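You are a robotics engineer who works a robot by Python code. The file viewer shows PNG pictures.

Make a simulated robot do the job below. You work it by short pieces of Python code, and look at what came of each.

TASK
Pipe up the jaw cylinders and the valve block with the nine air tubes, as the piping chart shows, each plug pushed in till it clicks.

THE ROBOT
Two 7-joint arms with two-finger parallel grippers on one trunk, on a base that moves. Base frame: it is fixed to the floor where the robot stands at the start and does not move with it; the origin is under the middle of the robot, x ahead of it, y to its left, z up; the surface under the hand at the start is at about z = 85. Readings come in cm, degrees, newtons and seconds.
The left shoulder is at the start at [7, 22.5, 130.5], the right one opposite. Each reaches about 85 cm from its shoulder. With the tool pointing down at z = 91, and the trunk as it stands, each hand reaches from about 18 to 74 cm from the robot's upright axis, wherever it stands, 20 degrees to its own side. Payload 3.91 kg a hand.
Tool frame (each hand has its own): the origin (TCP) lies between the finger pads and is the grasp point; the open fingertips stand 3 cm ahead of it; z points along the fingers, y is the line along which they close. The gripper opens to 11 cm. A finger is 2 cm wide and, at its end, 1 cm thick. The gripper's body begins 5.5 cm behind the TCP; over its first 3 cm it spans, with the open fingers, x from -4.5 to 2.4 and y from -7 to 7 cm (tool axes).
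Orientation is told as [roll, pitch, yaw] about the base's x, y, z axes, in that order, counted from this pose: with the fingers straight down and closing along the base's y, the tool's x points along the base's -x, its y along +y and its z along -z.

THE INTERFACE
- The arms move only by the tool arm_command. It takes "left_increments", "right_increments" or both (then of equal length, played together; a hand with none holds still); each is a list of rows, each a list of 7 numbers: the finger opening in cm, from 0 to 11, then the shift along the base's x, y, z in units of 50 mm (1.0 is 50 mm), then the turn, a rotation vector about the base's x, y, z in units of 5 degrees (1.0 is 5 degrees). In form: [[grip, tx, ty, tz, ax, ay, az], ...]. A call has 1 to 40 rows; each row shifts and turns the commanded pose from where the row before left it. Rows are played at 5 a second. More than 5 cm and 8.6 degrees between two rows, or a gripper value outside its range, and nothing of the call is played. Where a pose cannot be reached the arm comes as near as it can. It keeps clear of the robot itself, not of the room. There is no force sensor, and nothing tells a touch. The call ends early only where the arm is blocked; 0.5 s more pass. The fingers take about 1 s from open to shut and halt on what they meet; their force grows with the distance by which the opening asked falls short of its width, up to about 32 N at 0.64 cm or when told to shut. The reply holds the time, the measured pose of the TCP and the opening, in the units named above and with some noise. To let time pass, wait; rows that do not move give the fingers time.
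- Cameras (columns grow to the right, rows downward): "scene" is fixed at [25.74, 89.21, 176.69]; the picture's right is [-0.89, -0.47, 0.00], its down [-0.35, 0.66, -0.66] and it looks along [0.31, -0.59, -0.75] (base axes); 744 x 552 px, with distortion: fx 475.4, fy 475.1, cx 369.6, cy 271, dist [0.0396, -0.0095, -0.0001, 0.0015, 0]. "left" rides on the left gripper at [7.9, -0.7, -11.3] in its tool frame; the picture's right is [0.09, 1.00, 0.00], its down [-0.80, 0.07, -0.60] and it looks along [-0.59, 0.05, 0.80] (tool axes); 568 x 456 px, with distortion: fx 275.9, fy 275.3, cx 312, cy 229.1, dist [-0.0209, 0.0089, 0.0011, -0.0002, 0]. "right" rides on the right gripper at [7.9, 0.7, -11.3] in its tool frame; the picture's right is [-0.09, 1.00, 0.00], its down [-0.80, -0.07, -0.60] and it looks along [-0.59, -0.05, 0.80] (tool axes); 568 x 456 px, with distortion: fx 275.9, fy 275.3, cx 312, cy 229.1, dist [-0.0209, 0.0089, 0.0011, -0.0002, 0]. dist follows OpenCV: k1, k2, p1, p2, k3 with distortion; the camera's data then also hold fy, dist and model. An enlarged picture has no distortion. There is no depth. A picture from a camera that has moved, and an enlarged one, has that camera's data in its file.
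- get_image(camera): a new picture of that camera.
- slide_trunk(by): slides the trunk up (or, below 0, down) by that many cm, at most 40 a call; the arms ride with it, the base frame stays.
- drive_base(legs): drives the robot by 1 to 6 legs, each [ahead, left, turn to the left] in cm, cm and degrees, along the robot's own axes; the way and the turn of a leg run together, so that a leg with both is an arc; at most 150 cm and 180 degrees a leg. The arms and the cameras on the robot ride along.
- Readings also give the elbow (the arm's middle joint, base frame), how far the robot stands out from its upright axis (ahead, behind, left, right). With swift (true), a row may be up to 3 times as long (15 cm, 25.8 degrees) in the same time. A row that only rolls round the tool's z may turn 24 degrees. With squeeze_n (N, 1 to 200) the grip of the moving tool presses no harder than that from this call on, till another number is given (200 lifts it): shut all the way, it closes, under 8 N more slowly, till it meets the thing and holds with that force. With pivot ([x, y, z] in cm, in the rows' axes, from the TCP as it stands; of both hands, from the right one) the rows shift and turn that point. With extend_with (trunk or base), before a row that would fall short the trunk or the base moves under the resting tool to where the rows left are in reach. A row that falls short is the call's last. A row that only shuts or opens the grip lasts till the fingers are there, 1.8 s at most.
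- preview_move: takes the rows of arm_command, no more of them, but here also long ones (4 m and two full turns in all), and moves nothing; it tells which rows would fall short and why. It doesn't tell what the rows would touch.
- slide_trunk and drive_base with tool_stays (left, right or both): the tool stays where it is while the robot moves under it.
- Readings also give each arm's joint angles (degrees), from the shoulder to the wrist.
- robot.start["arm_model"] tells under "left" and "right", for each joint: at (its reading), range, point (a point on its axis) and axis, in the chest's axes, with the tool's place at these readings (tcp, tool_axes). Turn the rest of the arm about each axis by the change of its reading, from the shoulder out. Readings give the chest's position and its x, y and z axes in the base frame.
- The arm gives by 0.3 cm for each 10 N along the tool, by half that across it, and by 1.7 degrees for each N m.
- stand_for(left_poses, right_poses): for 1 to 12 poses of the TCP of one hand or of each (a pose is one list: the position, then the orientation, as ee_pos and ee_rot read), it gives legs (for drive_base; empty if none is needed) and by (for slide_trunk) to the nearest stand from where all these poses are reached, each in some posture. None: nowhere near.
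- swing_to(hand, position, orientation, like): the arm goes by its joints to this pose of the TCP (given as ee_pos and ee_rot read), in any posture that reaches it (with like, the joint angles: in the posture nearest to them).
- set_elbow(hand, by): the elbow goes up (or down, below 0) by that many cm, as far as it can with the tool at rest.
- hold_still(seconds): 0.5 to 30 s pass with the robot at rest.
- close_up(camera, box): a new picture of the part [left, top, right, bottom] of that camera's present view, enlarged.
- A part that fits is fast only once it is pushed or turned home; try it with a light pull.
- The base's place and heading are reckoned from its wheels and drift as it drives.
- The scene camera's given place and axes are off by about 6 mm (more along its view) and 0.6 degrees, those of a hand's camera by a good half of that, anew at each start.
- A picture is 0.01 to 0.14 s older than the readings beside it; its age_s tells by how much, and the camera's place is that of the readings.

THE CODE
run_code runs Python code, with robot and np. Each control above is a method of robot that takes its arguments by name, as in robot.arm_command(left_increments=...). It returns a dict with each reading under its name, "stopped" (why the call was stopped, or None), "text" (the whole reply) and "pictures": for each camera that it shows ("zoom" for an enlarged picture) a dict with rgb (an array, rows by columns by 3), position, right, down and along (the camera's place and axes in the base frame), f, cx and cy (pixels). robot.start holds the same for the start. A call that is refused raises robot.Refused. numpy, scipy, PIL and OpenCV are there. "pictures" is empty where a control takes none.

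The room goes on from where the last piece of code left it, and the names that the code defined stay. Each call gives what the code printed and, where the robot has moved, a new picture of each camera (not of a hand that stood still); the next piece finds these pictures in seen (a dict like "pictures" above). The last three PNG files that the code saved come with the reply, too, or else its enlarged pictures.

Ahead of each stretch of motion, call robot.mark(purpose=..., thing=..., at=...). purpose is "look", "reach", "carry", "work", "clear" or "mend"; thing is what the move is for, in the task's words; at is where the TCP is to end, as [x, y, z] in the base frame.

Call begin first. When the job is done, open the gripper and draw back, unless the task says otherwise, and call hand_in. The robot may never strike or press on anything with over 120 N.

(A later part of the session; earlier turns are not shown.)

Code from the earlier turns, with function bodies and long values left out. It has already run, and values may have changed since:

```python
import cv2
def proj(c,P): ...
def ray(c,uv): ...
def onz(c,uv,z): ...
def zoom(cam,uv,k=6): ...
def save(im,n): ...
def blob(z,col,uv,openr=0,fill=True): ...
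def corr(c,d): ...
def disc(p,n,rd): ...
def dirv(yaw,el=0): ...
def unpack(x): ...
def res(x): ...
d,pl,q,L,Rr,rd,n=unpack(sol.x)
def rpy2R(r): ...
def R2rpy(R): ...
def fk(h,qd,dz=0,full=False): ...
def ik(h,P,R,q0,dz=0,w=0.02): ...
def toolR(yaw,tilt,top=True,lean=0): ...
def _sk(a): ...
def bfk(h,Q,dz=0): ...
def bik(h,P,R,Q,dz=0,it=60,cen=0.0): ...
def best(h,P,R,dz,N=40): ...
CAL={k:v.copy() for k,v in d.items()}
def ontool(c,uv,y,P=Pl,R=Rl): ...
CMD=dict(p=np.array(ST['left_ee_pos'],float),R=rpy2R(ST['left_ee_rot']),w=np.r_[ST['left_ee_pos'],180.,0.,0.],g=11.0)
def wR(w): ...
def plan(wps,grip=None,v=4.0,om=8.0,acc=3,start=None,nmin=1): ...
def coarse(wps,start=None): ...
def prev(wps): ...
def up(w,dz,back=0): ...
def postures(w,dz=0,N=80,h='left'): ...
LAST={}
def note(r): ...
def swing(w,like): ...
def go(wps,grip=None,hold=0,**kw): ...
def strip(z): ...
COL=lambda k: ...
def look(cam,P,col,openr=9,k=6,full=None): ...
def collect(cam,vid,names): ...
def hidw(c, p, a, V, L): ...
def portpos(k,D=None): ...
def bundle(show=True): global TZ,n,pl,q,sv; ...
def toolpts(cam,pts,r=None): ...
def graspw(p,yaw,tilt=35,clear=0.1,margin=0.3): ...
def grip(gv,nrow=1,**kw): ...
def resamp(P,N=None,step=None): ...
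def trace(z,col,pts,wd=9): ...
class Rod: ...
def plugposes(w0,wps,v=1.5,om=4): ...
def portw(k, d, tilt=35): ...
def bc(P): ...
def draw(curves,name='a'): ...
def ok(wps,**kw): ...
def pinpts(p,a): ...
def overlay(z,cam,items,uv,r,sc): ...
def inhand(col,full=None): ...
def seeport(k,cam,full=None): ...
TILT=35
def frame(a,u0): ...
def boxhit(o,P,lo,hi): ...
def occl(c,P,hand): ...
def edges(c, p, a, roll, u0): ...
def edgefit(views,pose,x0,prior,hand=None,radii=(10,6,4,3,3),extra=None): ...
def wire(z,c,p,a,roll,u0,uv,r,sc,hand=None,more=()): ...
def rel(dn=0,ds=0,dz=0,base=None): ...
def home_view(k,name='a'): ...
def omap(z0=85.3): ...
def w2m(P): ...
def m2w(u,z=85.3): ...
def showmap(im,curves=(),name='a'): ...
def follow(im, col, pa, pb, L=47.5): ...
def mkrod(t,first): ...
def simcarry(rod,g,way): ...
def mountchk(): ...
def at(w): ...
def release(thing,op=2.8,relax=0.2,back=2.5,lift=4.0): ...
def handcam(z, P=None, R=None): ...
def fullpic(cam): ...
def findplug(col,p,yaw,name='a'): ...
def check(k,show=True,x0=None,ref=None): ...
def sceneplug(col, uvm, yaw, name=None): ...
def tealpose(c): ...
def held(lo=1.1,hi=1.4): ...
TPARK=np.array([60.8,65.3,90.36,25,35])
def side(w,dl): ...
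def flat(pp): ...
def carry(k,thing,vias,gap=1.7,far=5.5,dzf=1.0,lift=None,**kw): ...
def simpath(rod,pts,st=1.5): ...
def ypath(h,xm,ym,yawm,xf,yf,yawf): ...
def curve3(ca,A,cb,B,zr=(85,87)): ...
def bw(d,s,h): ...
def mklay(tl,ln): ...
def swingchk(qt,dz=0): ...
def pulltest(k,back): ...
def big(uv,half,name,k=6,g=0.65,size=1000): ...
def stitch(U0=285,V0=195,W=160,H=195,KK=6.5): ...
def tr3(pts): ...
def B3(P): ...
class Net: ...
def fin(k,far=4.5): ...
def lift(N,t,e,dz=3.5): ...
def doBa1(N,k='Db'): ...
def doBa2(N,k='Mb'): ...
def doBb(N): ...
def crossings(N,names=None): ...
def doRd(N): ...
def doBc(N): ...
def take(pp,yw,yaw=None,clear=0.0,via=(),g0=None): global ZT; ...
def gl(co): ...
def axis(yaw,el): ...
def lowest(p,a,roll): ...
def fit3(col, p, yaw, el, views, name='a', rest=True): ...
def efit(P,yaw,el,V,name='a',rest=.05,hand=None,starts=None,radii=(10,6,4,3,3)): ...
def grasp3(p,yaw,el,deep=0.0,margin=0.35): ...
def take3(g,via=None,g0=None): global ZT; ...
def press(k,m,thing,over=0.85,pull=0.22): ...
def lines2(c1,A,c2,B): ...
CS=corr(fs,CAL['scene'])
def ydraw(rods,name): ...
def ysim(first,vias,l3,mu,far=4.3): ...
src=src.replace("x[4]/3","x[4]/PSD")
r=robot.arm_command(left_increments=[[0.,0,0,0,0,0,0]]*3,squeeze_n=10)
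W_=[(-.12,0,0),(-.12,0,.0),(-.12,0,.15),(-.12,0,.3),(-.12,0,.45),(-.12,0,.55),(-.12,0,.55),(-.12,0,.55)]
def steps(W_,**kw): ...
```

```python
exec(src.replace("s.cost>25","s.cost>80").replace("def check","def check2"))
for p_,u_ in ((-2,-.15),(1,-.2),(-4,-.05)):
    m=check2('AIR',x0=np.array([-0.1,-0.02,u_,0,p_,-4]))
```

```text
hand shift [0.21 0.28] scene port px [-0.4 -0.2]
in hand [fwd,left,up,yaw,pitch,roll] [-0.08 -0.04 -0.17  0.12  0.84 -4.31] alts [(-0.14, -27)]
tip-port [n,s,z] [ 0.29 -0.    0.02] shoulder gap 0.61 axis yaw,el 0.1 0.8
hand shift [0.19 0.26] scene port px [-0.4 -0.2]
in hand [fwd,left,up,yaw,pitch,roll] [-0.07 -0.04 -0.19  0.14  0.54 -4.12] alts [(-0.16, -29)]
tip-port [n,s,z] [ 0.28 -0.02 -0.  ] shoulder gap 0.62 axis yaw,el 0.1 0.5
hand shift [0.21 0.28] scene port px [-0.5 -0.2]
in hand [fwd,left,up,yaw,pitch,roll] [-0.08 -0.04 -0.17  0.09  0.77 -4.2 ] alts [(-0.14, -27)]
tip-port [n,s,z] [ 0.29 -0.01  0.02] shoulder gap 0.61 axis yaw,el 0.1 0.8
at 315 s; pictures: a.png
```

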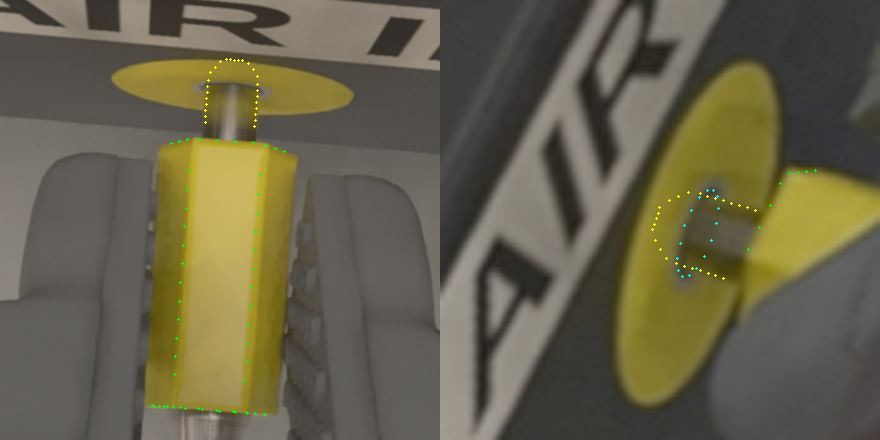

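```python
robot.mark(purpose='work',thing='yellow plug into AIR IN',at=at(rel(.6)))
steps([(0,0,0),(0,0,0),(0,0,0),(.3,0,-.02),(.65,0,-.04),(1.0,0,-.04),(1.36,0,-.04),(1.36,0,-.04)],squeeze_n=200)
home_view('AIR','a')
```

```text
t 317.2 pos [64.07, 52.19, 93.76] rot [0.1, 33.7, -170.6] open 1.26 q [  77   60 -102   60  -34   -1  -78]  
   err [-0.52  0.13  0.12] [-0.29  1.27  0.29] base [0.0, 0.06, -0.2] trunk [-80.2, 13.8]
{"left joints allow a turn about the tool's z of": [110.0, -360.0]}
chest [0.12, 0.06, 130.96]
at 317 s; pictures: scene, left, a.png
```

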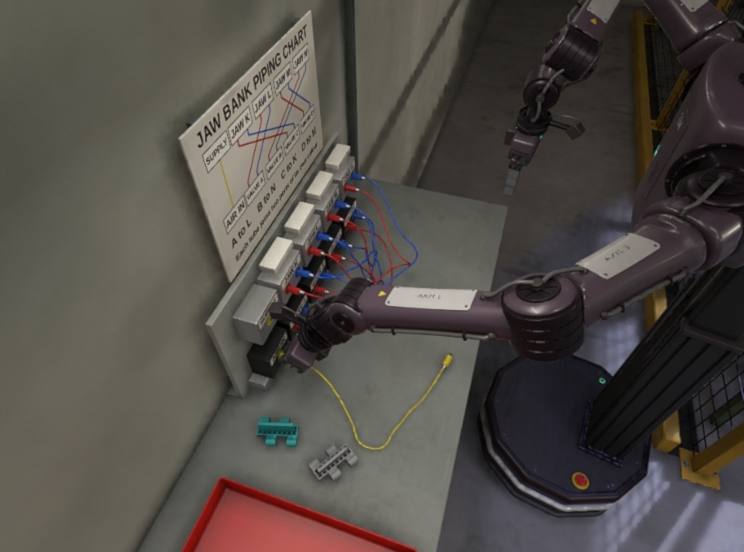

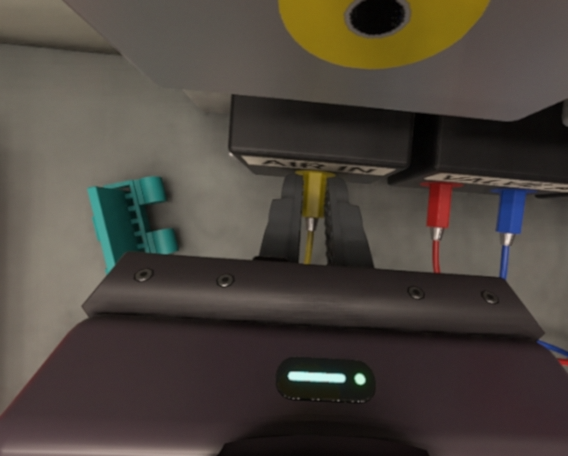

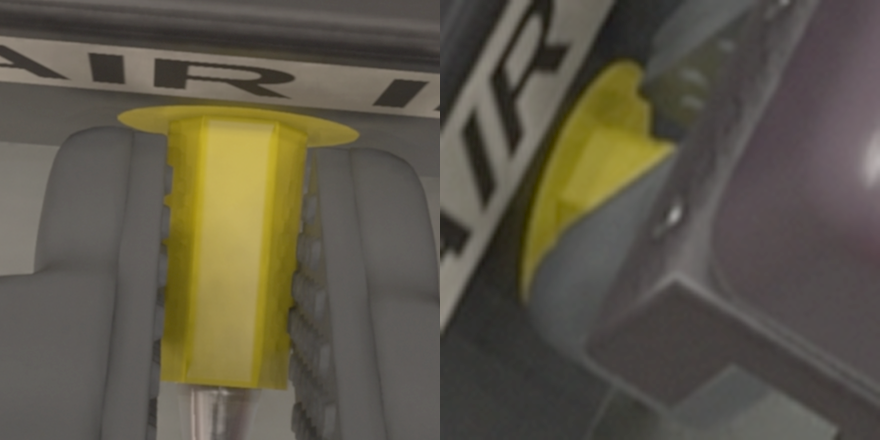

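```python
pulltest('AIR',1.12)
```

```text
t 318.2 pos [64.02, 52.16, 93.71] rot [0.0, 34.8, -170.7] open 1.26 q [  77   62 -102   63  -32   -3  -78]  
   err [0.53 0.27 0.07] [-0.03  0.2   0.25] base [0.05, 0.07, -0.2] trunk [-80.2, 13.8]
{"left joints allow a turn about the tool's z of": [110.0, -360.0]}
lag under pull -0.57 chest x 0.72
at 318 s; pictures: scene, a.png
```

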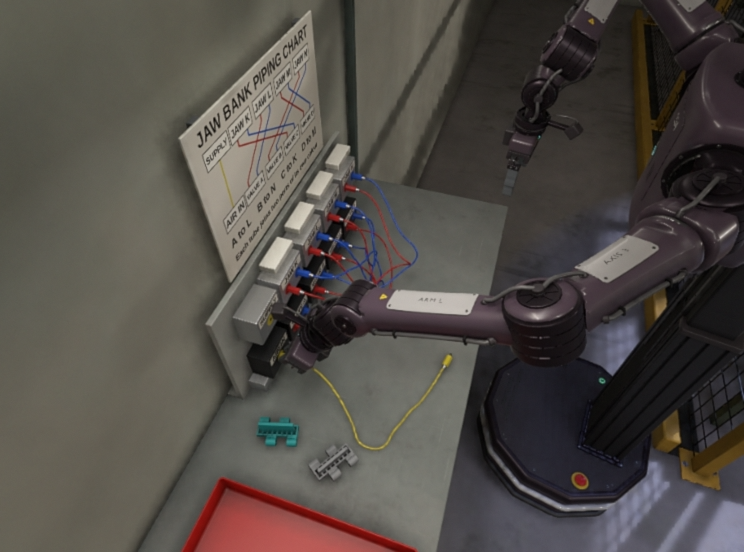

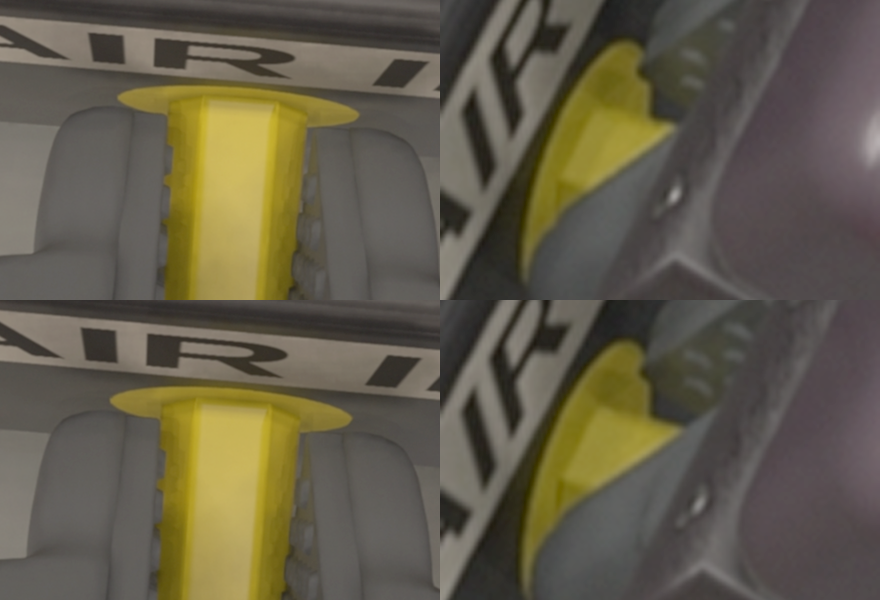

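```python
p0=onz(CS,(448,360),85.6); zs=zoom('scene',(448,360),6); cs_=corr(zs,CAL['scene']); cc,_=blob(zs,'Y',proj(cs_,p0)[0],7); p0=onz(cs_,cc,85.6)
Fs=efit(p0,-80,0,[(zs,cs_,.7,1.2)],'a',starts=[(dy,de,r0) for dy in (-8,0,8) for de in (0,-6) for r0 in (0,20,40)]); print(B3(Fs[0]))
pY=np.r_[Fs[0][:2],85.56]; yY=Fs[1]; w_=rel(-2.3+.3,0,3.0)
for yaw in (yY,yY+8,yY+16):
    g=graspw(pY,yaw,TILT,0.0,0.35); way=[np.r_[51,45,99,-25,TILT],up(g,4.5)]
    nxt=[g,up(g,3.5),np.r_[46,39,102,-42,TILT],np.r_[54,47,107,-8,TILT],up(portw('SUP',4.3),.5),portw('SUP',-1)]
    print(round(yaw),ok([w_]+way+[g]),ok([w_]+way+nxt)); postures(up(g,4.5))
```

```text
plug [36.03 34.89 85.65] yaw,el,roll [-93.7   1.6   2.6] low 85.0 alts [([-94.0, 2.0, 3.0], -69), ([-94.0, 2.0, 3.0], -69), ([-94.0, 2.0, 3.0], -68), ([-94.0, 1.0, 3.0], -68)]
[[33.119 28.798  0.653]]
-94 True True
[ -46  118   -7  102  -14   40 -149] 20 [ 18.  49. 139.]
[ -48  126  -13  102    1   41 -140] 18 [ 21.  47. 141.]
[ 105   18  138   95   71   23 -105] 9 [ 35.  33. 136.]
[  88   84 -118   98  -55   31 -170] 2 [ 12.  52. 129.]
[  67   85  -95   97  -58   29 -171] 1 [ 11.  52. 129.]
-86 True True
[ -39  112  -11  105  -17   36 -145] 27 [ 16.  50. 138.]
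[ -46  126  -18  105    6   37 -133] 20 [ 20.  47. 141.]
[  75   89 -105  101  -51   28 -163] 9 [  9.  53. 129.]
[  60   89  -90  101  -52   28 -163] 9 [  9.  53. 129.]
[ 106   19  138   98   70   18 -101] 9 [ 34.  33. 137.]
[  33   89  -62  101  -53   27 -163] 9 [  9.  53. 129.]
-78 True True
[ -32  111  -19  108  -13   31 -138] 34 [ 14.  51. 138.]
[ -40  120  -21  108    3   32 -131] 26 [ 18.  49. 141.]
[  -1   95  -34  106  -38   27 -151] 21 [  9.  53. 132.]
[  28   93  -61  105  -42   26 -153] 19 [  8.  53. 131.]
[  48   92  -80  105  -44   26 -154] 18 [  8.  53. 130.]
[ -47  130  -24  107   19   31 -122] 17 [ 22.  46. 142.]
at 318 s; pictures: scene, a.png
```

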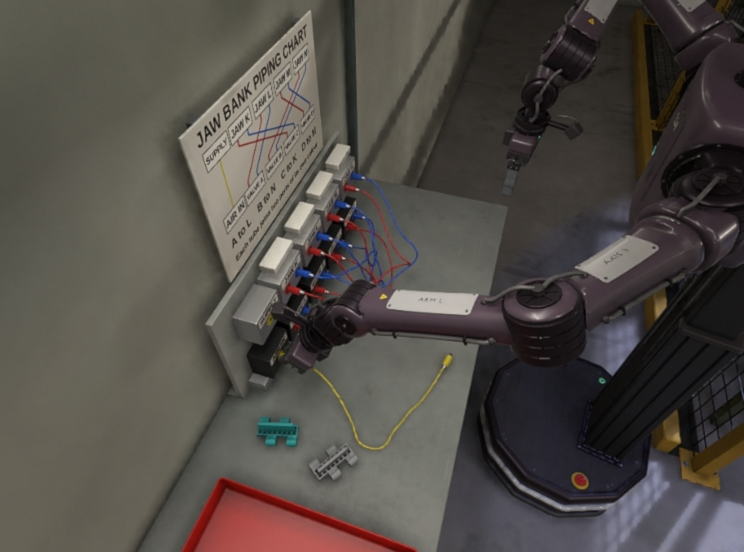

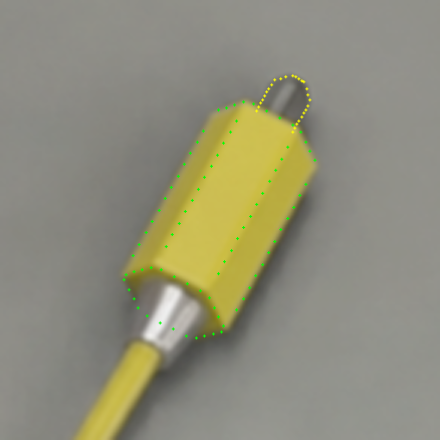

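```python
def jpath(wps,st=2):
    ws=plan(wps)[2]; Q=np.array(LAST['left_joint angles'],float); out=[]
    for w in ws[::st].tolist()+[ws[-1].tolist()]:
        Q0=Q.copy(); Q0[0]=80; Qs,e,mg,_=bik('left',np.array(w[:3]),wR(w),Q0[None],0.2,cen=0.0); Q=Qs[0]; out.append((round(Q[1]),round(Q[6])))
    print(out)
g=graspw(pY,-89,TILT,0.0,0.35); way=[np.r_[51,43.5,96,-38,TILT],np.r_[42,37.5,93.3,-75,TILT],up(g,3.5)]
nxt=[g,up(g,3.0),np.r_[45,37,98,-66,TILT],np.r_[54,44.5,105,-22,TILT],up(portw('SUP',4.3),.3),portw('SUP',-1)]
jpath([w_]+way+nxt); print(ok([w_]+way+nxt))
```

```text
[(64, -77), (75, -82), (80, -95), (82, -109), (84, -122), (84, -136), (84, -151), (85, -166), (87, -164), (86, -146), (86, -130), (87, -116), (86, -104), (84, -91), (80, -80), (68, -83), (65, -84)]
True
at 318 s; pictures: scene
```

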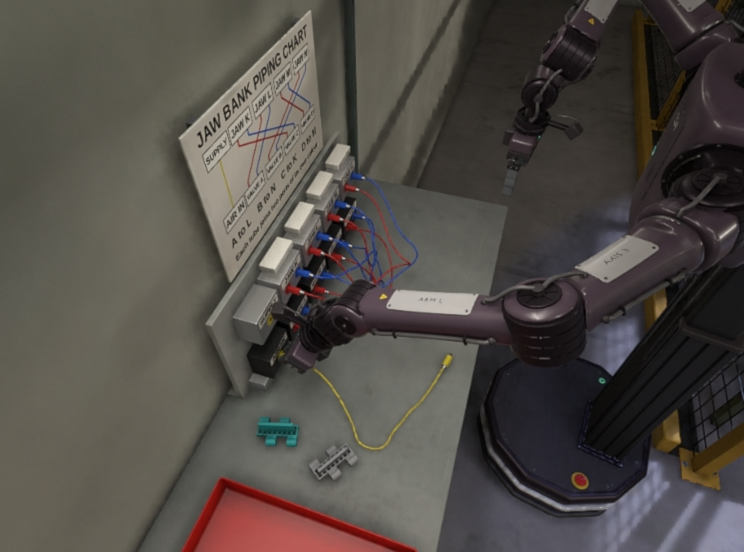

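```python
release('yellow plug in AIR IN',op=2.8,relax=0.3,back=2.3,lift=3.0)
robot.mark(purpose='reach',thing='other plug of the yellow tube',at=at(g))
go(way,grip=3.0,hold=1)
pp,yw,cost=findplug('Y',pY,yY); pp=flat(pp); print(pp)
```

```text
t 320.0 pos [61.77, 51.75, 96.63] rot [0.1, 34.8, -171.0] open 2.86 q [  83   68 -104   73  -35   -5  -76]  
   err [ 0.26  0.18 -0.01] [-0.11  0.18 -0.11] base [0.02, 0.06, -0.2] trunk [-80.2, 13.8]
{"left joints allow a turn about the tool's z of": [110.0, -360.0]}
t 323.3 pos [36.27, 36.73, 91.44] rot [0.0, 34.8, 91.1] open 3.04 q [  79   86 -110   99  -51   28 -166]  
   err [ 0.26  0.25 -0.09] [0.2 0.  0.1] base [0.02, 0.06, -0.2] trunk [-80.2, 13.8]
{"left joints allow a turn about the tool's z of": [0.0, -340.0]}
plug [35.89 34.57 85.56] yaw -93.6 moved [-0.14 -0.32 -0.  ] cost 2.1
[35.89  34.571 85.56 ]
at 323 s; pictures: scene, left, a.png
```

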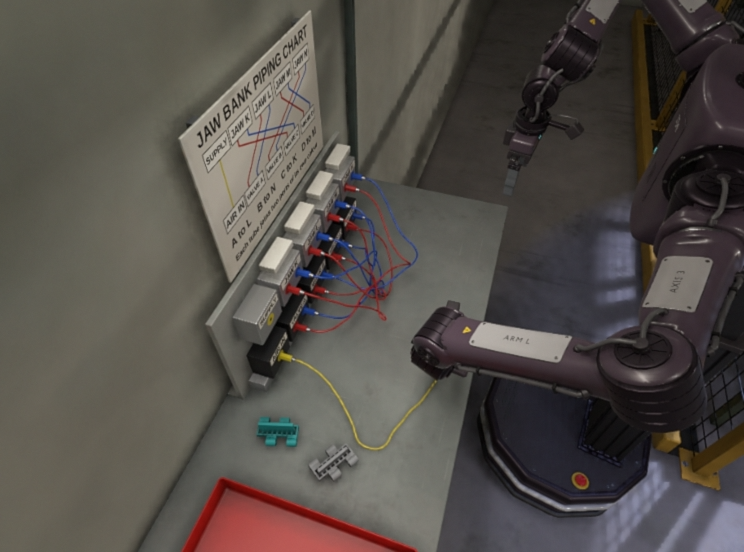

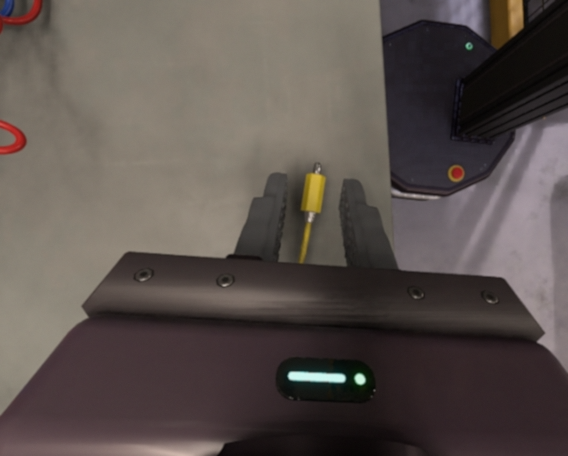

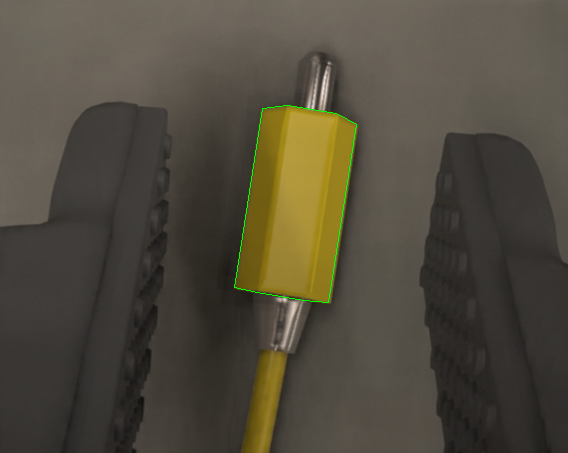

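```python
g=take(pp,yw,yaw=-89.5,clear=0.03); print(held(1.05))
```

```text
t 325.5 pos [36.09, 36.46, 88.05] rot [0.2, 35.0, 90.5] open 1.27 q [  79   82 -117   95  -44   29 -166]  
   err [ 0.18  0.3  -0.01] [-0.    0.16 -0.11] base [0.02, 0.06, -0.2] trunk [-80.2, 13.8]
{"left joints allow a turn about the tool's z of": [0.0, -340.0]}
True
at 326 s; pictures: scene, left, a.png
```

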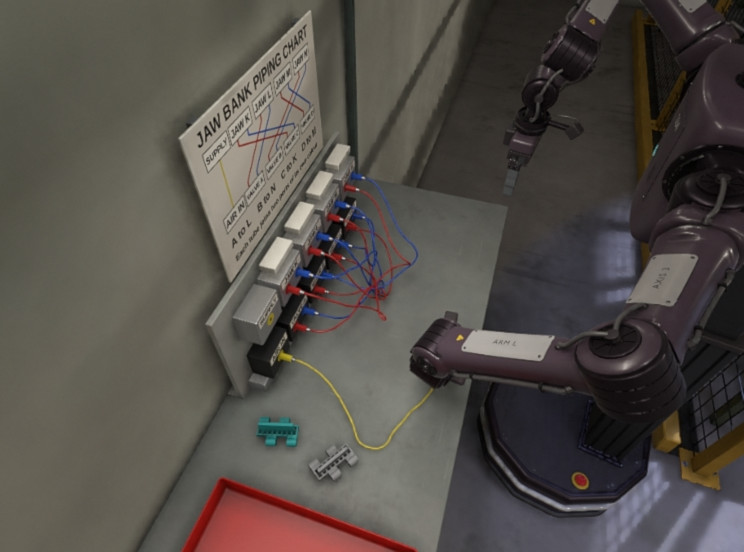

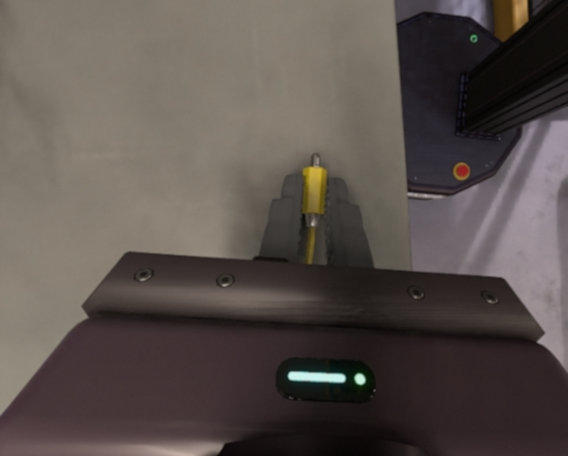

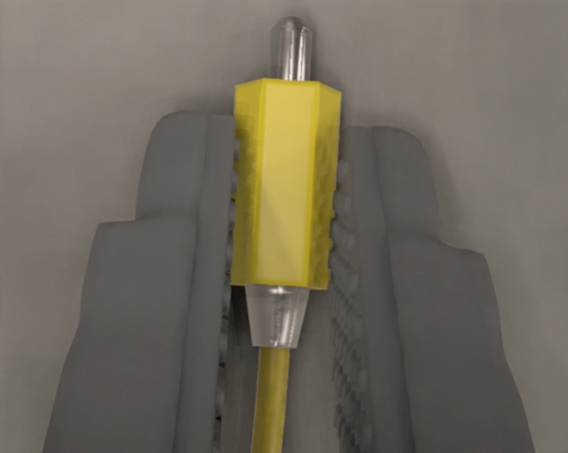

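```python
PSD=5; Z1=ZT
m=carry('SUP','yellow tube from AIR IN to SUPPLY',[np.r_[45,37,98,-66,TILT],np.r_[54,44.5,105,-22,TILT]],gap=1.8,far=4.3,dzf=0.3,lift=up(CMD['w'],3.0),v=2.8)
z=zoom('left',(314,200),4.5); save(np.hstack([np.clip(255*(Z['rgb']/255.)**0.75,0,255).astype(np.uint8) for Z in (Z1,z)]),'b')
```

```text
t 329.5 pos [62.49, 52.1, 106.7] rot [0.2, 35.1, -171.0] open 1.26 q [  96   71 -103   76  -50   -5  -77]  
   err [0.33 0.17 0.21] [-0.15 -0.12 -0.16] base [0.02, 0.06, -0.2] trunk [-80.2, 13.8]
{"left joints allow a turn about the tool's z of": [100.0, -260.0]}
hand shift [0.42 0.12] scene port px [-0.5  1. ]
in hand [fwd,left,up,yaw,pitch,roll] [ 0.15 -0.01  0.1   0.76  1.94  2.49] alts [(0.17, -36), (0.16, -36), (0.17, -36), (0.16, -35)]
tip-port [n,s,z] [-0.33  0.14  0.12] shoulder gap 1.23 axis yaw,el 0.8 1.9
at 330 s; pictures: scene, left, a.png, b.png
```

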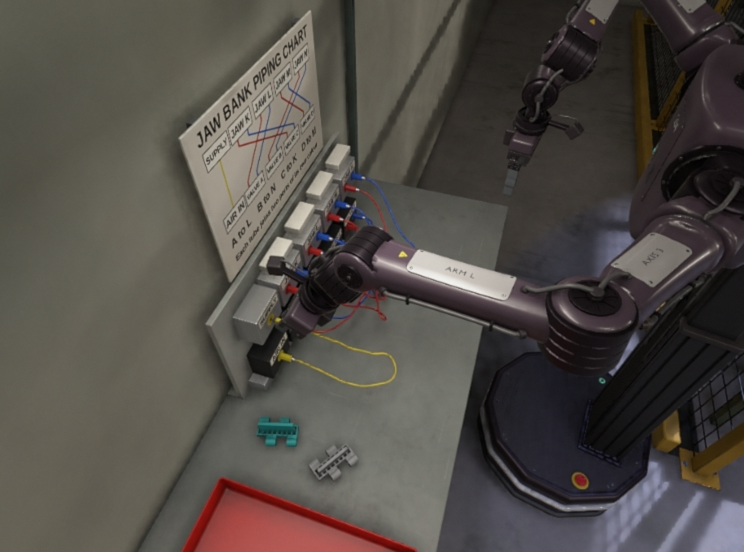

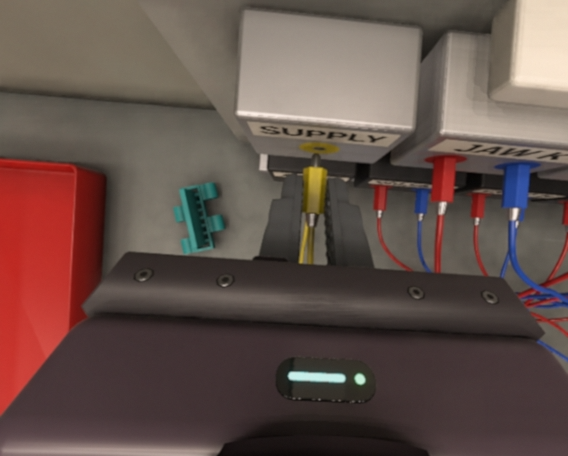

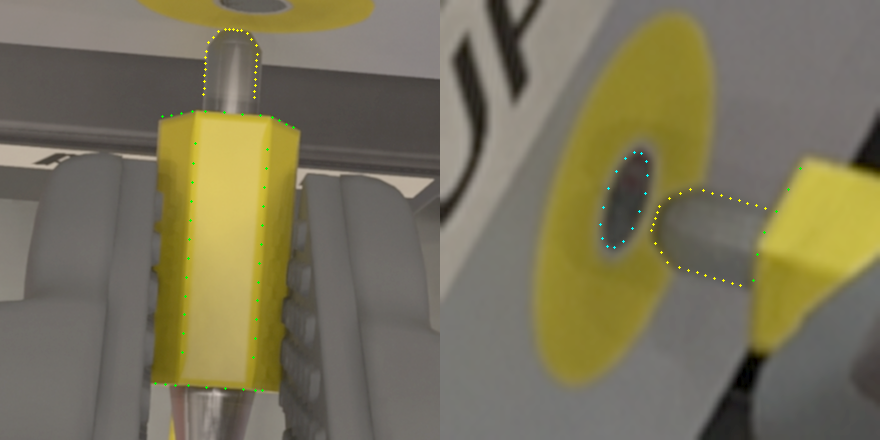

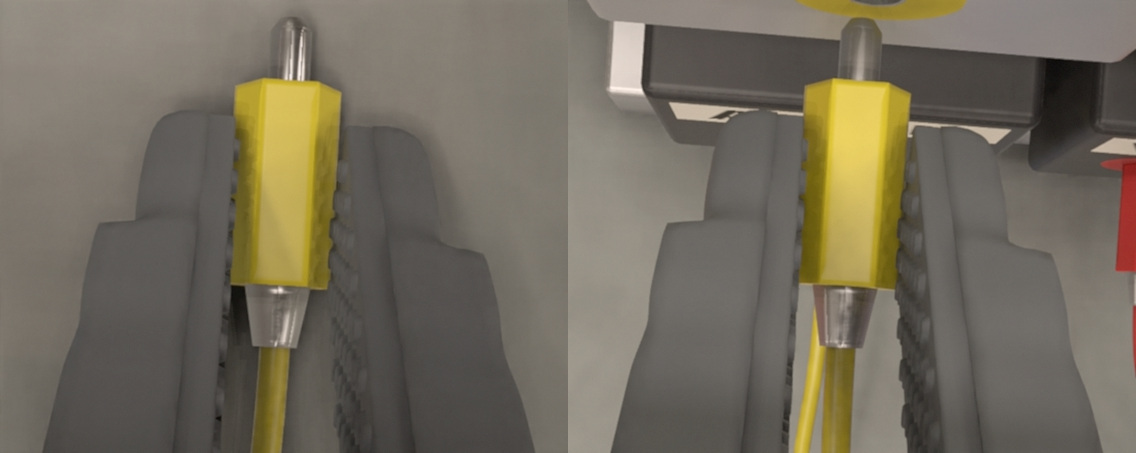

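```python
m['e'][2]=0.14
print(press('SUP',m,'yellow plug into SUPPLY'))
```

```text
t 331.4 pos [63.81, 52.13, 106.47] rot [0.2, 34.3, -171.1] open 1.26 q [  95   67 -102   70  -50   -2  -78]  
   err [-0.43  0.01  0.12] [-0.27  0.67 -0.26] base [0.0, 0.05, -0.2] trunk [-80.2, 13.8]
{"left joints allow a turn about the tool's z of": [110.0, -270.0]}
lag under push 0.81 chest x 0.03
t 332.5 pos [63.77, 52.11, 106.42] rot [0.3, 35.2, -171.0] open 1.26 q [  95   69 -102   73  -49   -4  -77]  
   err [0.59 0.16 0.07] [-0.21 -0.24 -0.22] base [0.05, 0.07, -0.2] trunk [-80.2, 13.8]
{"left joints allow a turn about the tool's z of": [100.0, -260.0]}
lag under pull -0.22 chest x 0.72
True
at 332 s; pictures: scene, left, a.png
```

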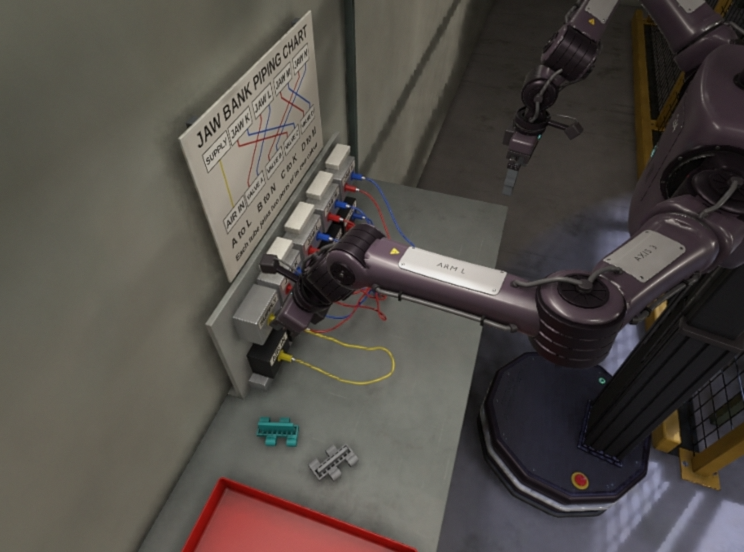

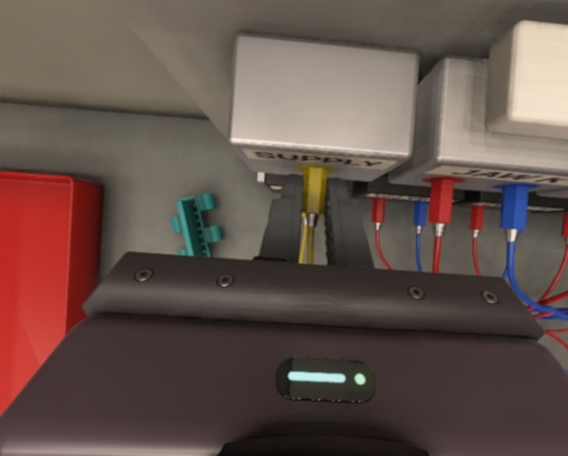

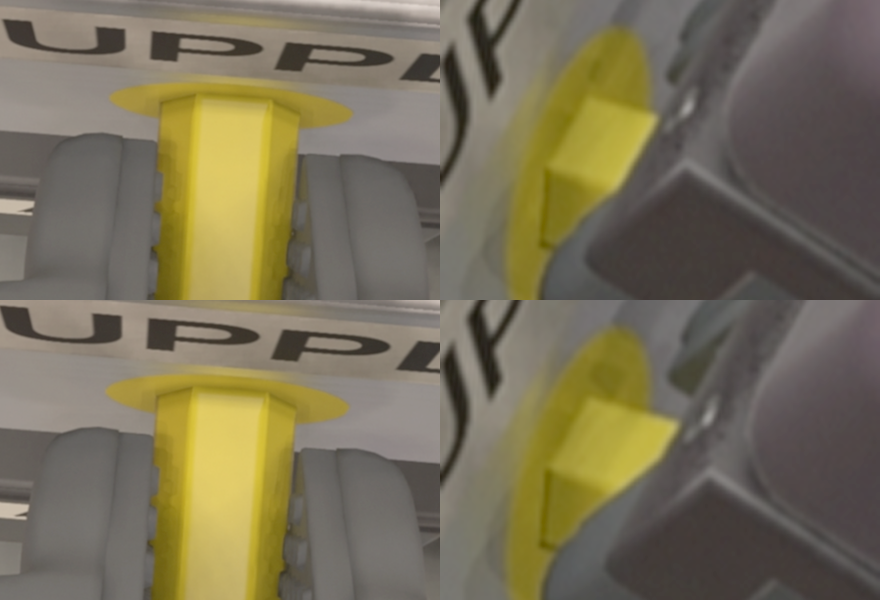

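```python
print(TPARK)
s0=robot.start['pictures']['scene']['rgb']; fs=robot.get_image(camera='scene')['pictures']['scene']
A=cv2.resize(s0[270:490,240:460],None,fx=3,fy=3,interpolation=cv2.INTER_CUBIC); B=cv2.resize(fs['rgb'][270:490,240:460],None,fx=3,fy=3,interpolation=cv2.INTER_CUBIC)
save(np.hstack([A,B]),'a'); zt=zoom('scene',(278,431),6); save(zt['rgb'],'b')
```

```text
[60.8  65.3  90.36 25.   35.  ]
at 332 s; pictures: a.png, b.png
```

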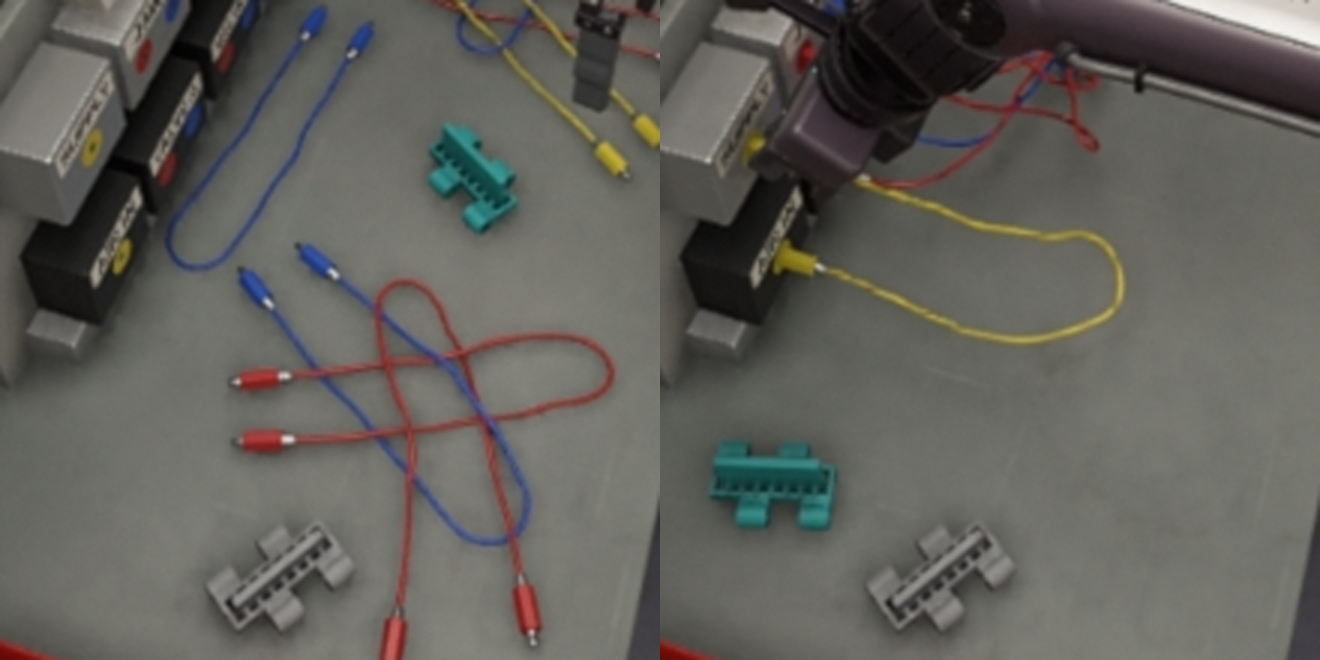

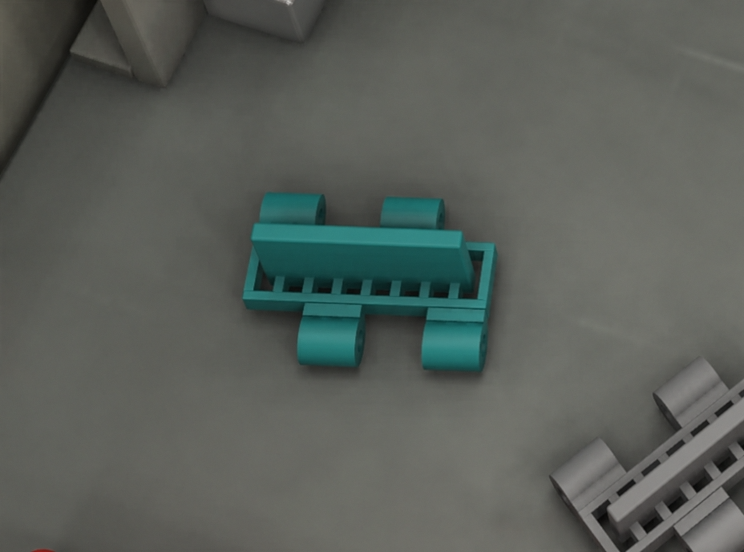

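```python
ct=corr(zt,CAL['scene']); A,B=onz(ct,(254,231),89.0),onz(ct,(462,237.5),89.0); rc=(A+B)/2; ry=np.degrees(np.arctan2(*(A-B)[1::-1])); print('rib',A,B,rc,ry,np.linalg.norm(A-B))
print('tealpose start',tealpose(robot.start['pictures']['scene']),'now',tealpose(fs))
for uv in [(320,336),(340,343),(360,347),(380,349),(393,360),(390,374),(365,383)]:
    o,v=ray(CS,uv); print(uv,[np.round(B3(o+v*(s_-o@sv)/(v@sv))[0],1) for s_ in (41.5,39,37)])
gT=np.r_[rc[:2]+1.15*dirv(ry)[:2]-[.2,.2],90.36,ry,TILT]; print(gT)
tgt=np.r_[np.array([47.9,31.7])+1.15*dirv(-24.6)[:2]-[.2,.2],90.36,-24.6,TILT]; print(tgt)
w_=rel(-2.3+.22,0,3.5); way=[np.r_[57.5,60.5,104,18,TILT],up(gT,4.5,1.0)]
nxt=[gT,up(gT,4),np.r_[51,57,101.5,8,TILT],np.r_[44.5,44,102.5,-14,TILT],np.r_[43.5,33.5,95,-24,TILT],up(tgt,1.0,1.0),tgt]
jpath([w_]+way+nxt); print(ok([w_]+way+[gT]),ok([w_]+way+nxt))
```

```text
rib [62.907 66.152 89.   ] [56.875 63.283 89.   ] [59.891 64.717 89.   ] 25.444316468324278 6.6793529965337735
tealpose start (array([49.2, 32.7]), -40, array([1.3, 2.4])) now (array([59.7, 65. ]), 12, array([1.3, 2.3]))
(320, 336) [array([ 9.9, 41.5, 17.9]), array([ 8.5, 39. , 13.6]), array([ 7.4, 37. , 10.2])]
(340, 343) [array([13.8, 41.5, 17.5]), array([12.7, 39. , 13.1]), array([11.7, 37. ,  9.7])]
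(360, 347) [array([17.7, 41.5, 18.1]), array([16.8, 39. , 13.8]), array([16. , 37. , 10.3])]
(380, 349) [array([21.5, 41.5, 19.3]), array([20.8, 39. , 15.1]), array([20.2, 37. , 11.7])]
(393, 360) [array([24. , 41.5, 16.8]), array([23.4, 39. , 12.5]), array([23., 37.,  9.])]
(390, 374) [array([23.6, 41.5, 11.5]), array([23. , 39. ,  6.8]), array([22.5, 37. ,  3.1])]
(365, 383) [array([18.6, 41.5,  4.9]), array([17.7, 39. , -0.1]), array([16.9, 37. , -4.2])]
[60.729 65.012 90.36  25.444 35.   ]
[ 48.746  31.021  90.36  -24.6    35.   ]
[(70, -78), (77, -79), (78, -80), (69, -77), (57, -76), (70, -76), (86, -82), (96, -88), (102, -93), (100, -95), (92, -98), (79, -96), (76, -95)]
True True
at 332 s; pictures: scene
```

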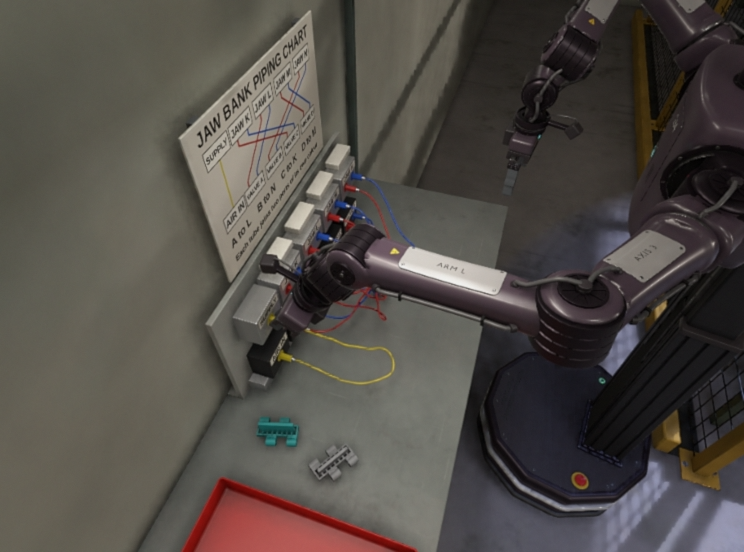

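```python
fl=fullpic('left'); wq=np.array([42.41,38.07,92.53,-68,35.]); c1=handcam(fl,wq[:3]+[.2,.2,0],wR(wq))
def tri2(r1,r2):
    (o1,v1),(o2,v2)=r1,r2; t=np.linalg.lstsq(np.c_[v1,-v2],o2-o1,rcond=None)[0]; a,b=o1+t[0]*v1,o2+t[1]*v2; return (a+b)/2,np.linalg.norm(a-b)
P,e=tri2(ray(c1,(202,85)),ray(CS,(384.5,319))); print('red tip',P,e,B3(P))
nxt=[gT,up(gT,4),np.r_[59.5,60.5,106,20,TILT],np.r_[57.5,51,112.5,12,TILT],np.r_[53,41,110,-2,TILT],np.r_[47,33.5,100.5,-18,TILT],up(tgt,2.5,1.5),tgt]
jpath([w_]+way+nxt); print(ok([w_]+way+nxt))
```

```text
red tip [51.665 34.089 90.221] 0.19482745944282848 [[17.807 25.555  5.221]]
[(70, -78), (77, -79), (78, -80), (68, -77), (58, -76), (67, -76), (74, -77), (78, -75), (82, -72), (86, -73), (91, -79), (87, -91), (79, -97), (77, -96)]
True
at 332 s; pictures: scene
```

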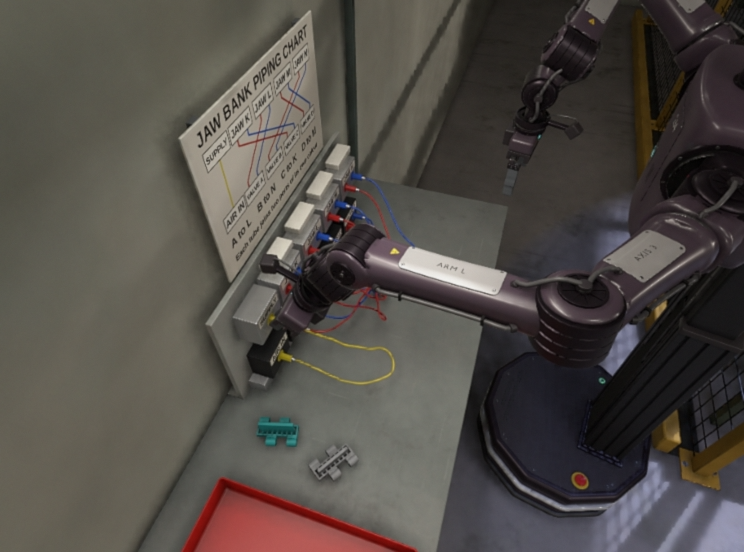

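```python
release('yellow plug in SUPPLY',op=2.8,relax=0.22,back=2.3,lift=3.5)
robot.mark(purpose='reach',thing='teal part that was set aside',at=at(gT))
go([np.r_[58,61,104.5,19,TILT],up(gT,4.5,0.6)],hold=1,v=3.5)
fl=fullpic('left'); zl=zoom('left',(314,215),2.2); c_=handcam(zl); im=np.clip(255*(zl['rgb']/255.)**0.75,0,255).astype(np.uint8)
for P in (np.r_[gT[:2],89]+k*dirv(gT[3]) for k in (-4.5,-1.15,0,2.2)): cv2.circle(im,tuple(np.round(proj(c_,P)[0]).astype(int)),3,(255,0,0),-1)
save(im,'a')
```

```text
t 334.3 pos [61.5, 51.87, 109.72] rot [0.3, 35.2, -170.9] open 2.85 q [  99   74 -100   79  -55   -6  -77]  
   err [ 0.37  0.24 -0.13] [-0.21 -0.24 -0.12] base [0.02, 0.06, -0.2] trunk [-80.2, 13.8]
{"left joints allow a turn about the tool's z of": [100.0, -250.0]}
t 336.6 pos [60.41, 65.09, 94.8] rot [0.5, 34.9, -154.4] open 2.85 q [  81   64 -109   50  -32    3  -70]  
   err [ 0.22  0.34 -0.06] [-0.41 -0.09 -0.13] base [0.02, 0.06, -0.2] trunk [-80.2, 13.8]
{"left joints allow a turn about the tool's z of": [120.0, -360.0]}
at 337 s; pictures: scene, left, a.png
```

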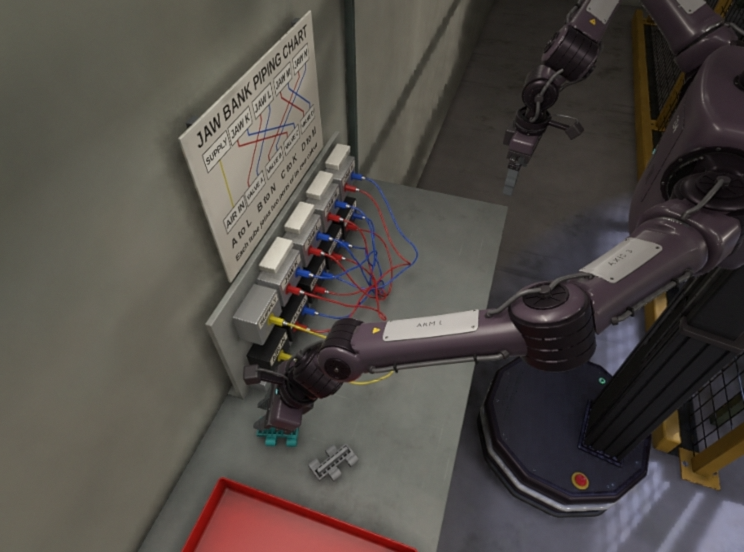

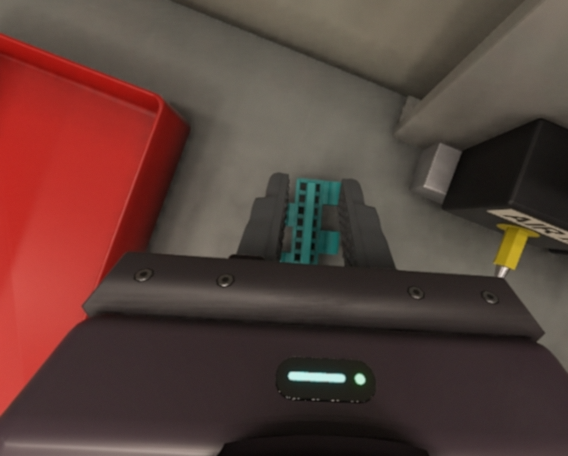

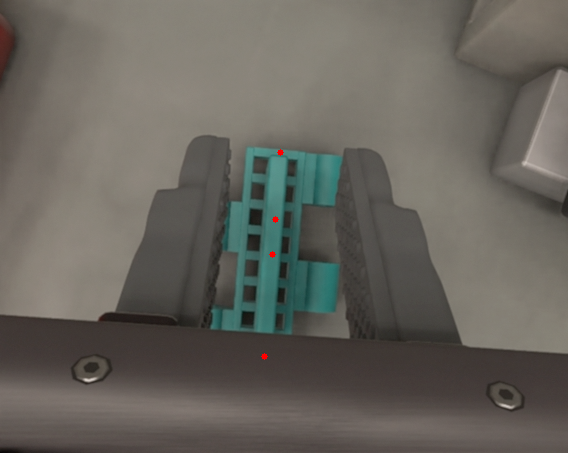

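```python
go([up(gT,1.3),gT],grip=2.0,v=2.0,acc=2,hold=1); grip(0,squeeze_n=14)
z=zoom('left',(314,215),3); save(np.clip(255*(z['rgb']/255.)**0.75,0,255).astype(np.uint8),'a')
```

```text
t 338.5 pos [60.92, 65.44, 90.38] rot [-0.1, 34.8, -154.7] open 1.96 q [  73   57 -109   40  -27    7  -68]  
   err [0.19 0.43 0.02] [-0.01  0.22 -0.09] base [0.02, 0.06, -0.2] trunk [-80.2, 13.8]
{"left joints allow a turn about the tool's z of": [130.0, -360.0]}
t 340.4 pos [61.03, 65.36, 90.44] rot [0.1, 34.8, -154.6] open 0.58 q [  73   58 -108   40  -27    7  -68]  
   err [0.3  0.35 0.08] [-0.16  0.15 -0.1 ] base [0.02, 0.06, -0.2] trunk [-80.2, 13.8]
{"left joints allow a turn about the tool's z of": [130.0, -360.0]}
at 340 s; pictures: scene, left, a.png
```

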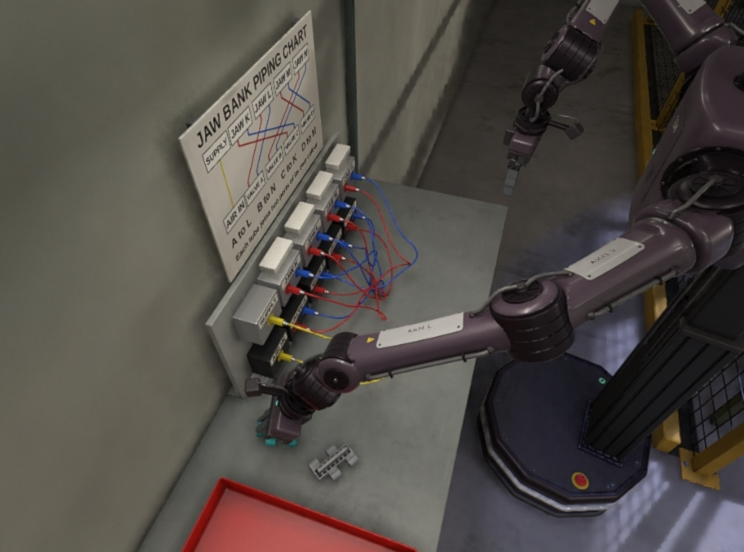

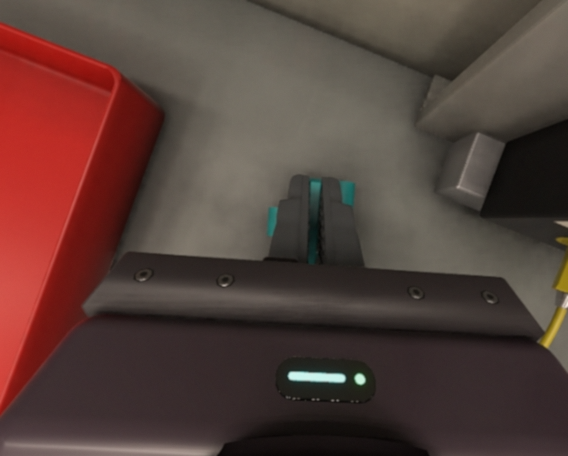

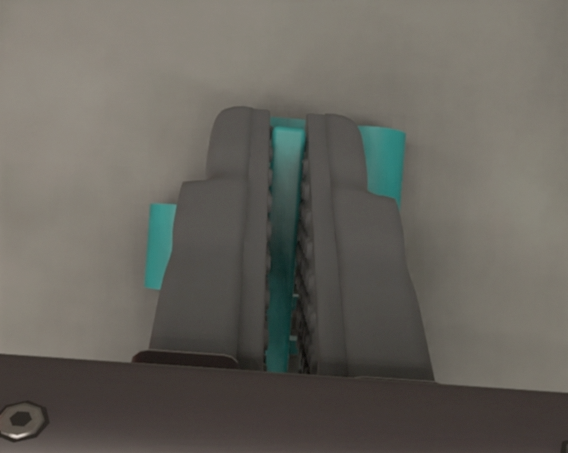

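```python
tgt=np.r_[np.array([47.6,31.2])+1.15*dirv(-24.6)[:2]-[.2,.2],90.40,-24.6,TILT]
robot.mark(purpose='carry',thing='teal part back to its place',at=at(tgt))
way=[up(gT,4),np.r_[59.3,61,107.5,20,TILT],np.r_[57.5,51,112.8,12,TILT],np.r_[53,40,110,-3,TILT],np.r_[47.5,32.3,100.5,-19,TILT],up(tgt,2.2,0.8)]
if ok(way+[tgt]):
    go(way,v=3.2,hold=1)
    z=robot.close_up(camera='scene',box=[320,260,480,400])['pictures']['zoom']; save(np.clip(255*(z['rgb']/255.)**0.75,0,255).astype(np.uint8),'a')
```

```text
t 345.9 pos [48.08, 31.0, 92.72] rot [0.0, 35.0, 155.3] open 0.58 q [  82   80 -116  112  -23  -13  -95]  
   err [0.36 0.15 0.12] [-0.   0.  -0.1] base [0.02, 0.06, -0.2] trunk [-80.2, 13.8]
{"left joints allow a turn about the tool's z of": [80.0, -270.0]}
at 346 s; pictures: scene, left, a.png
```

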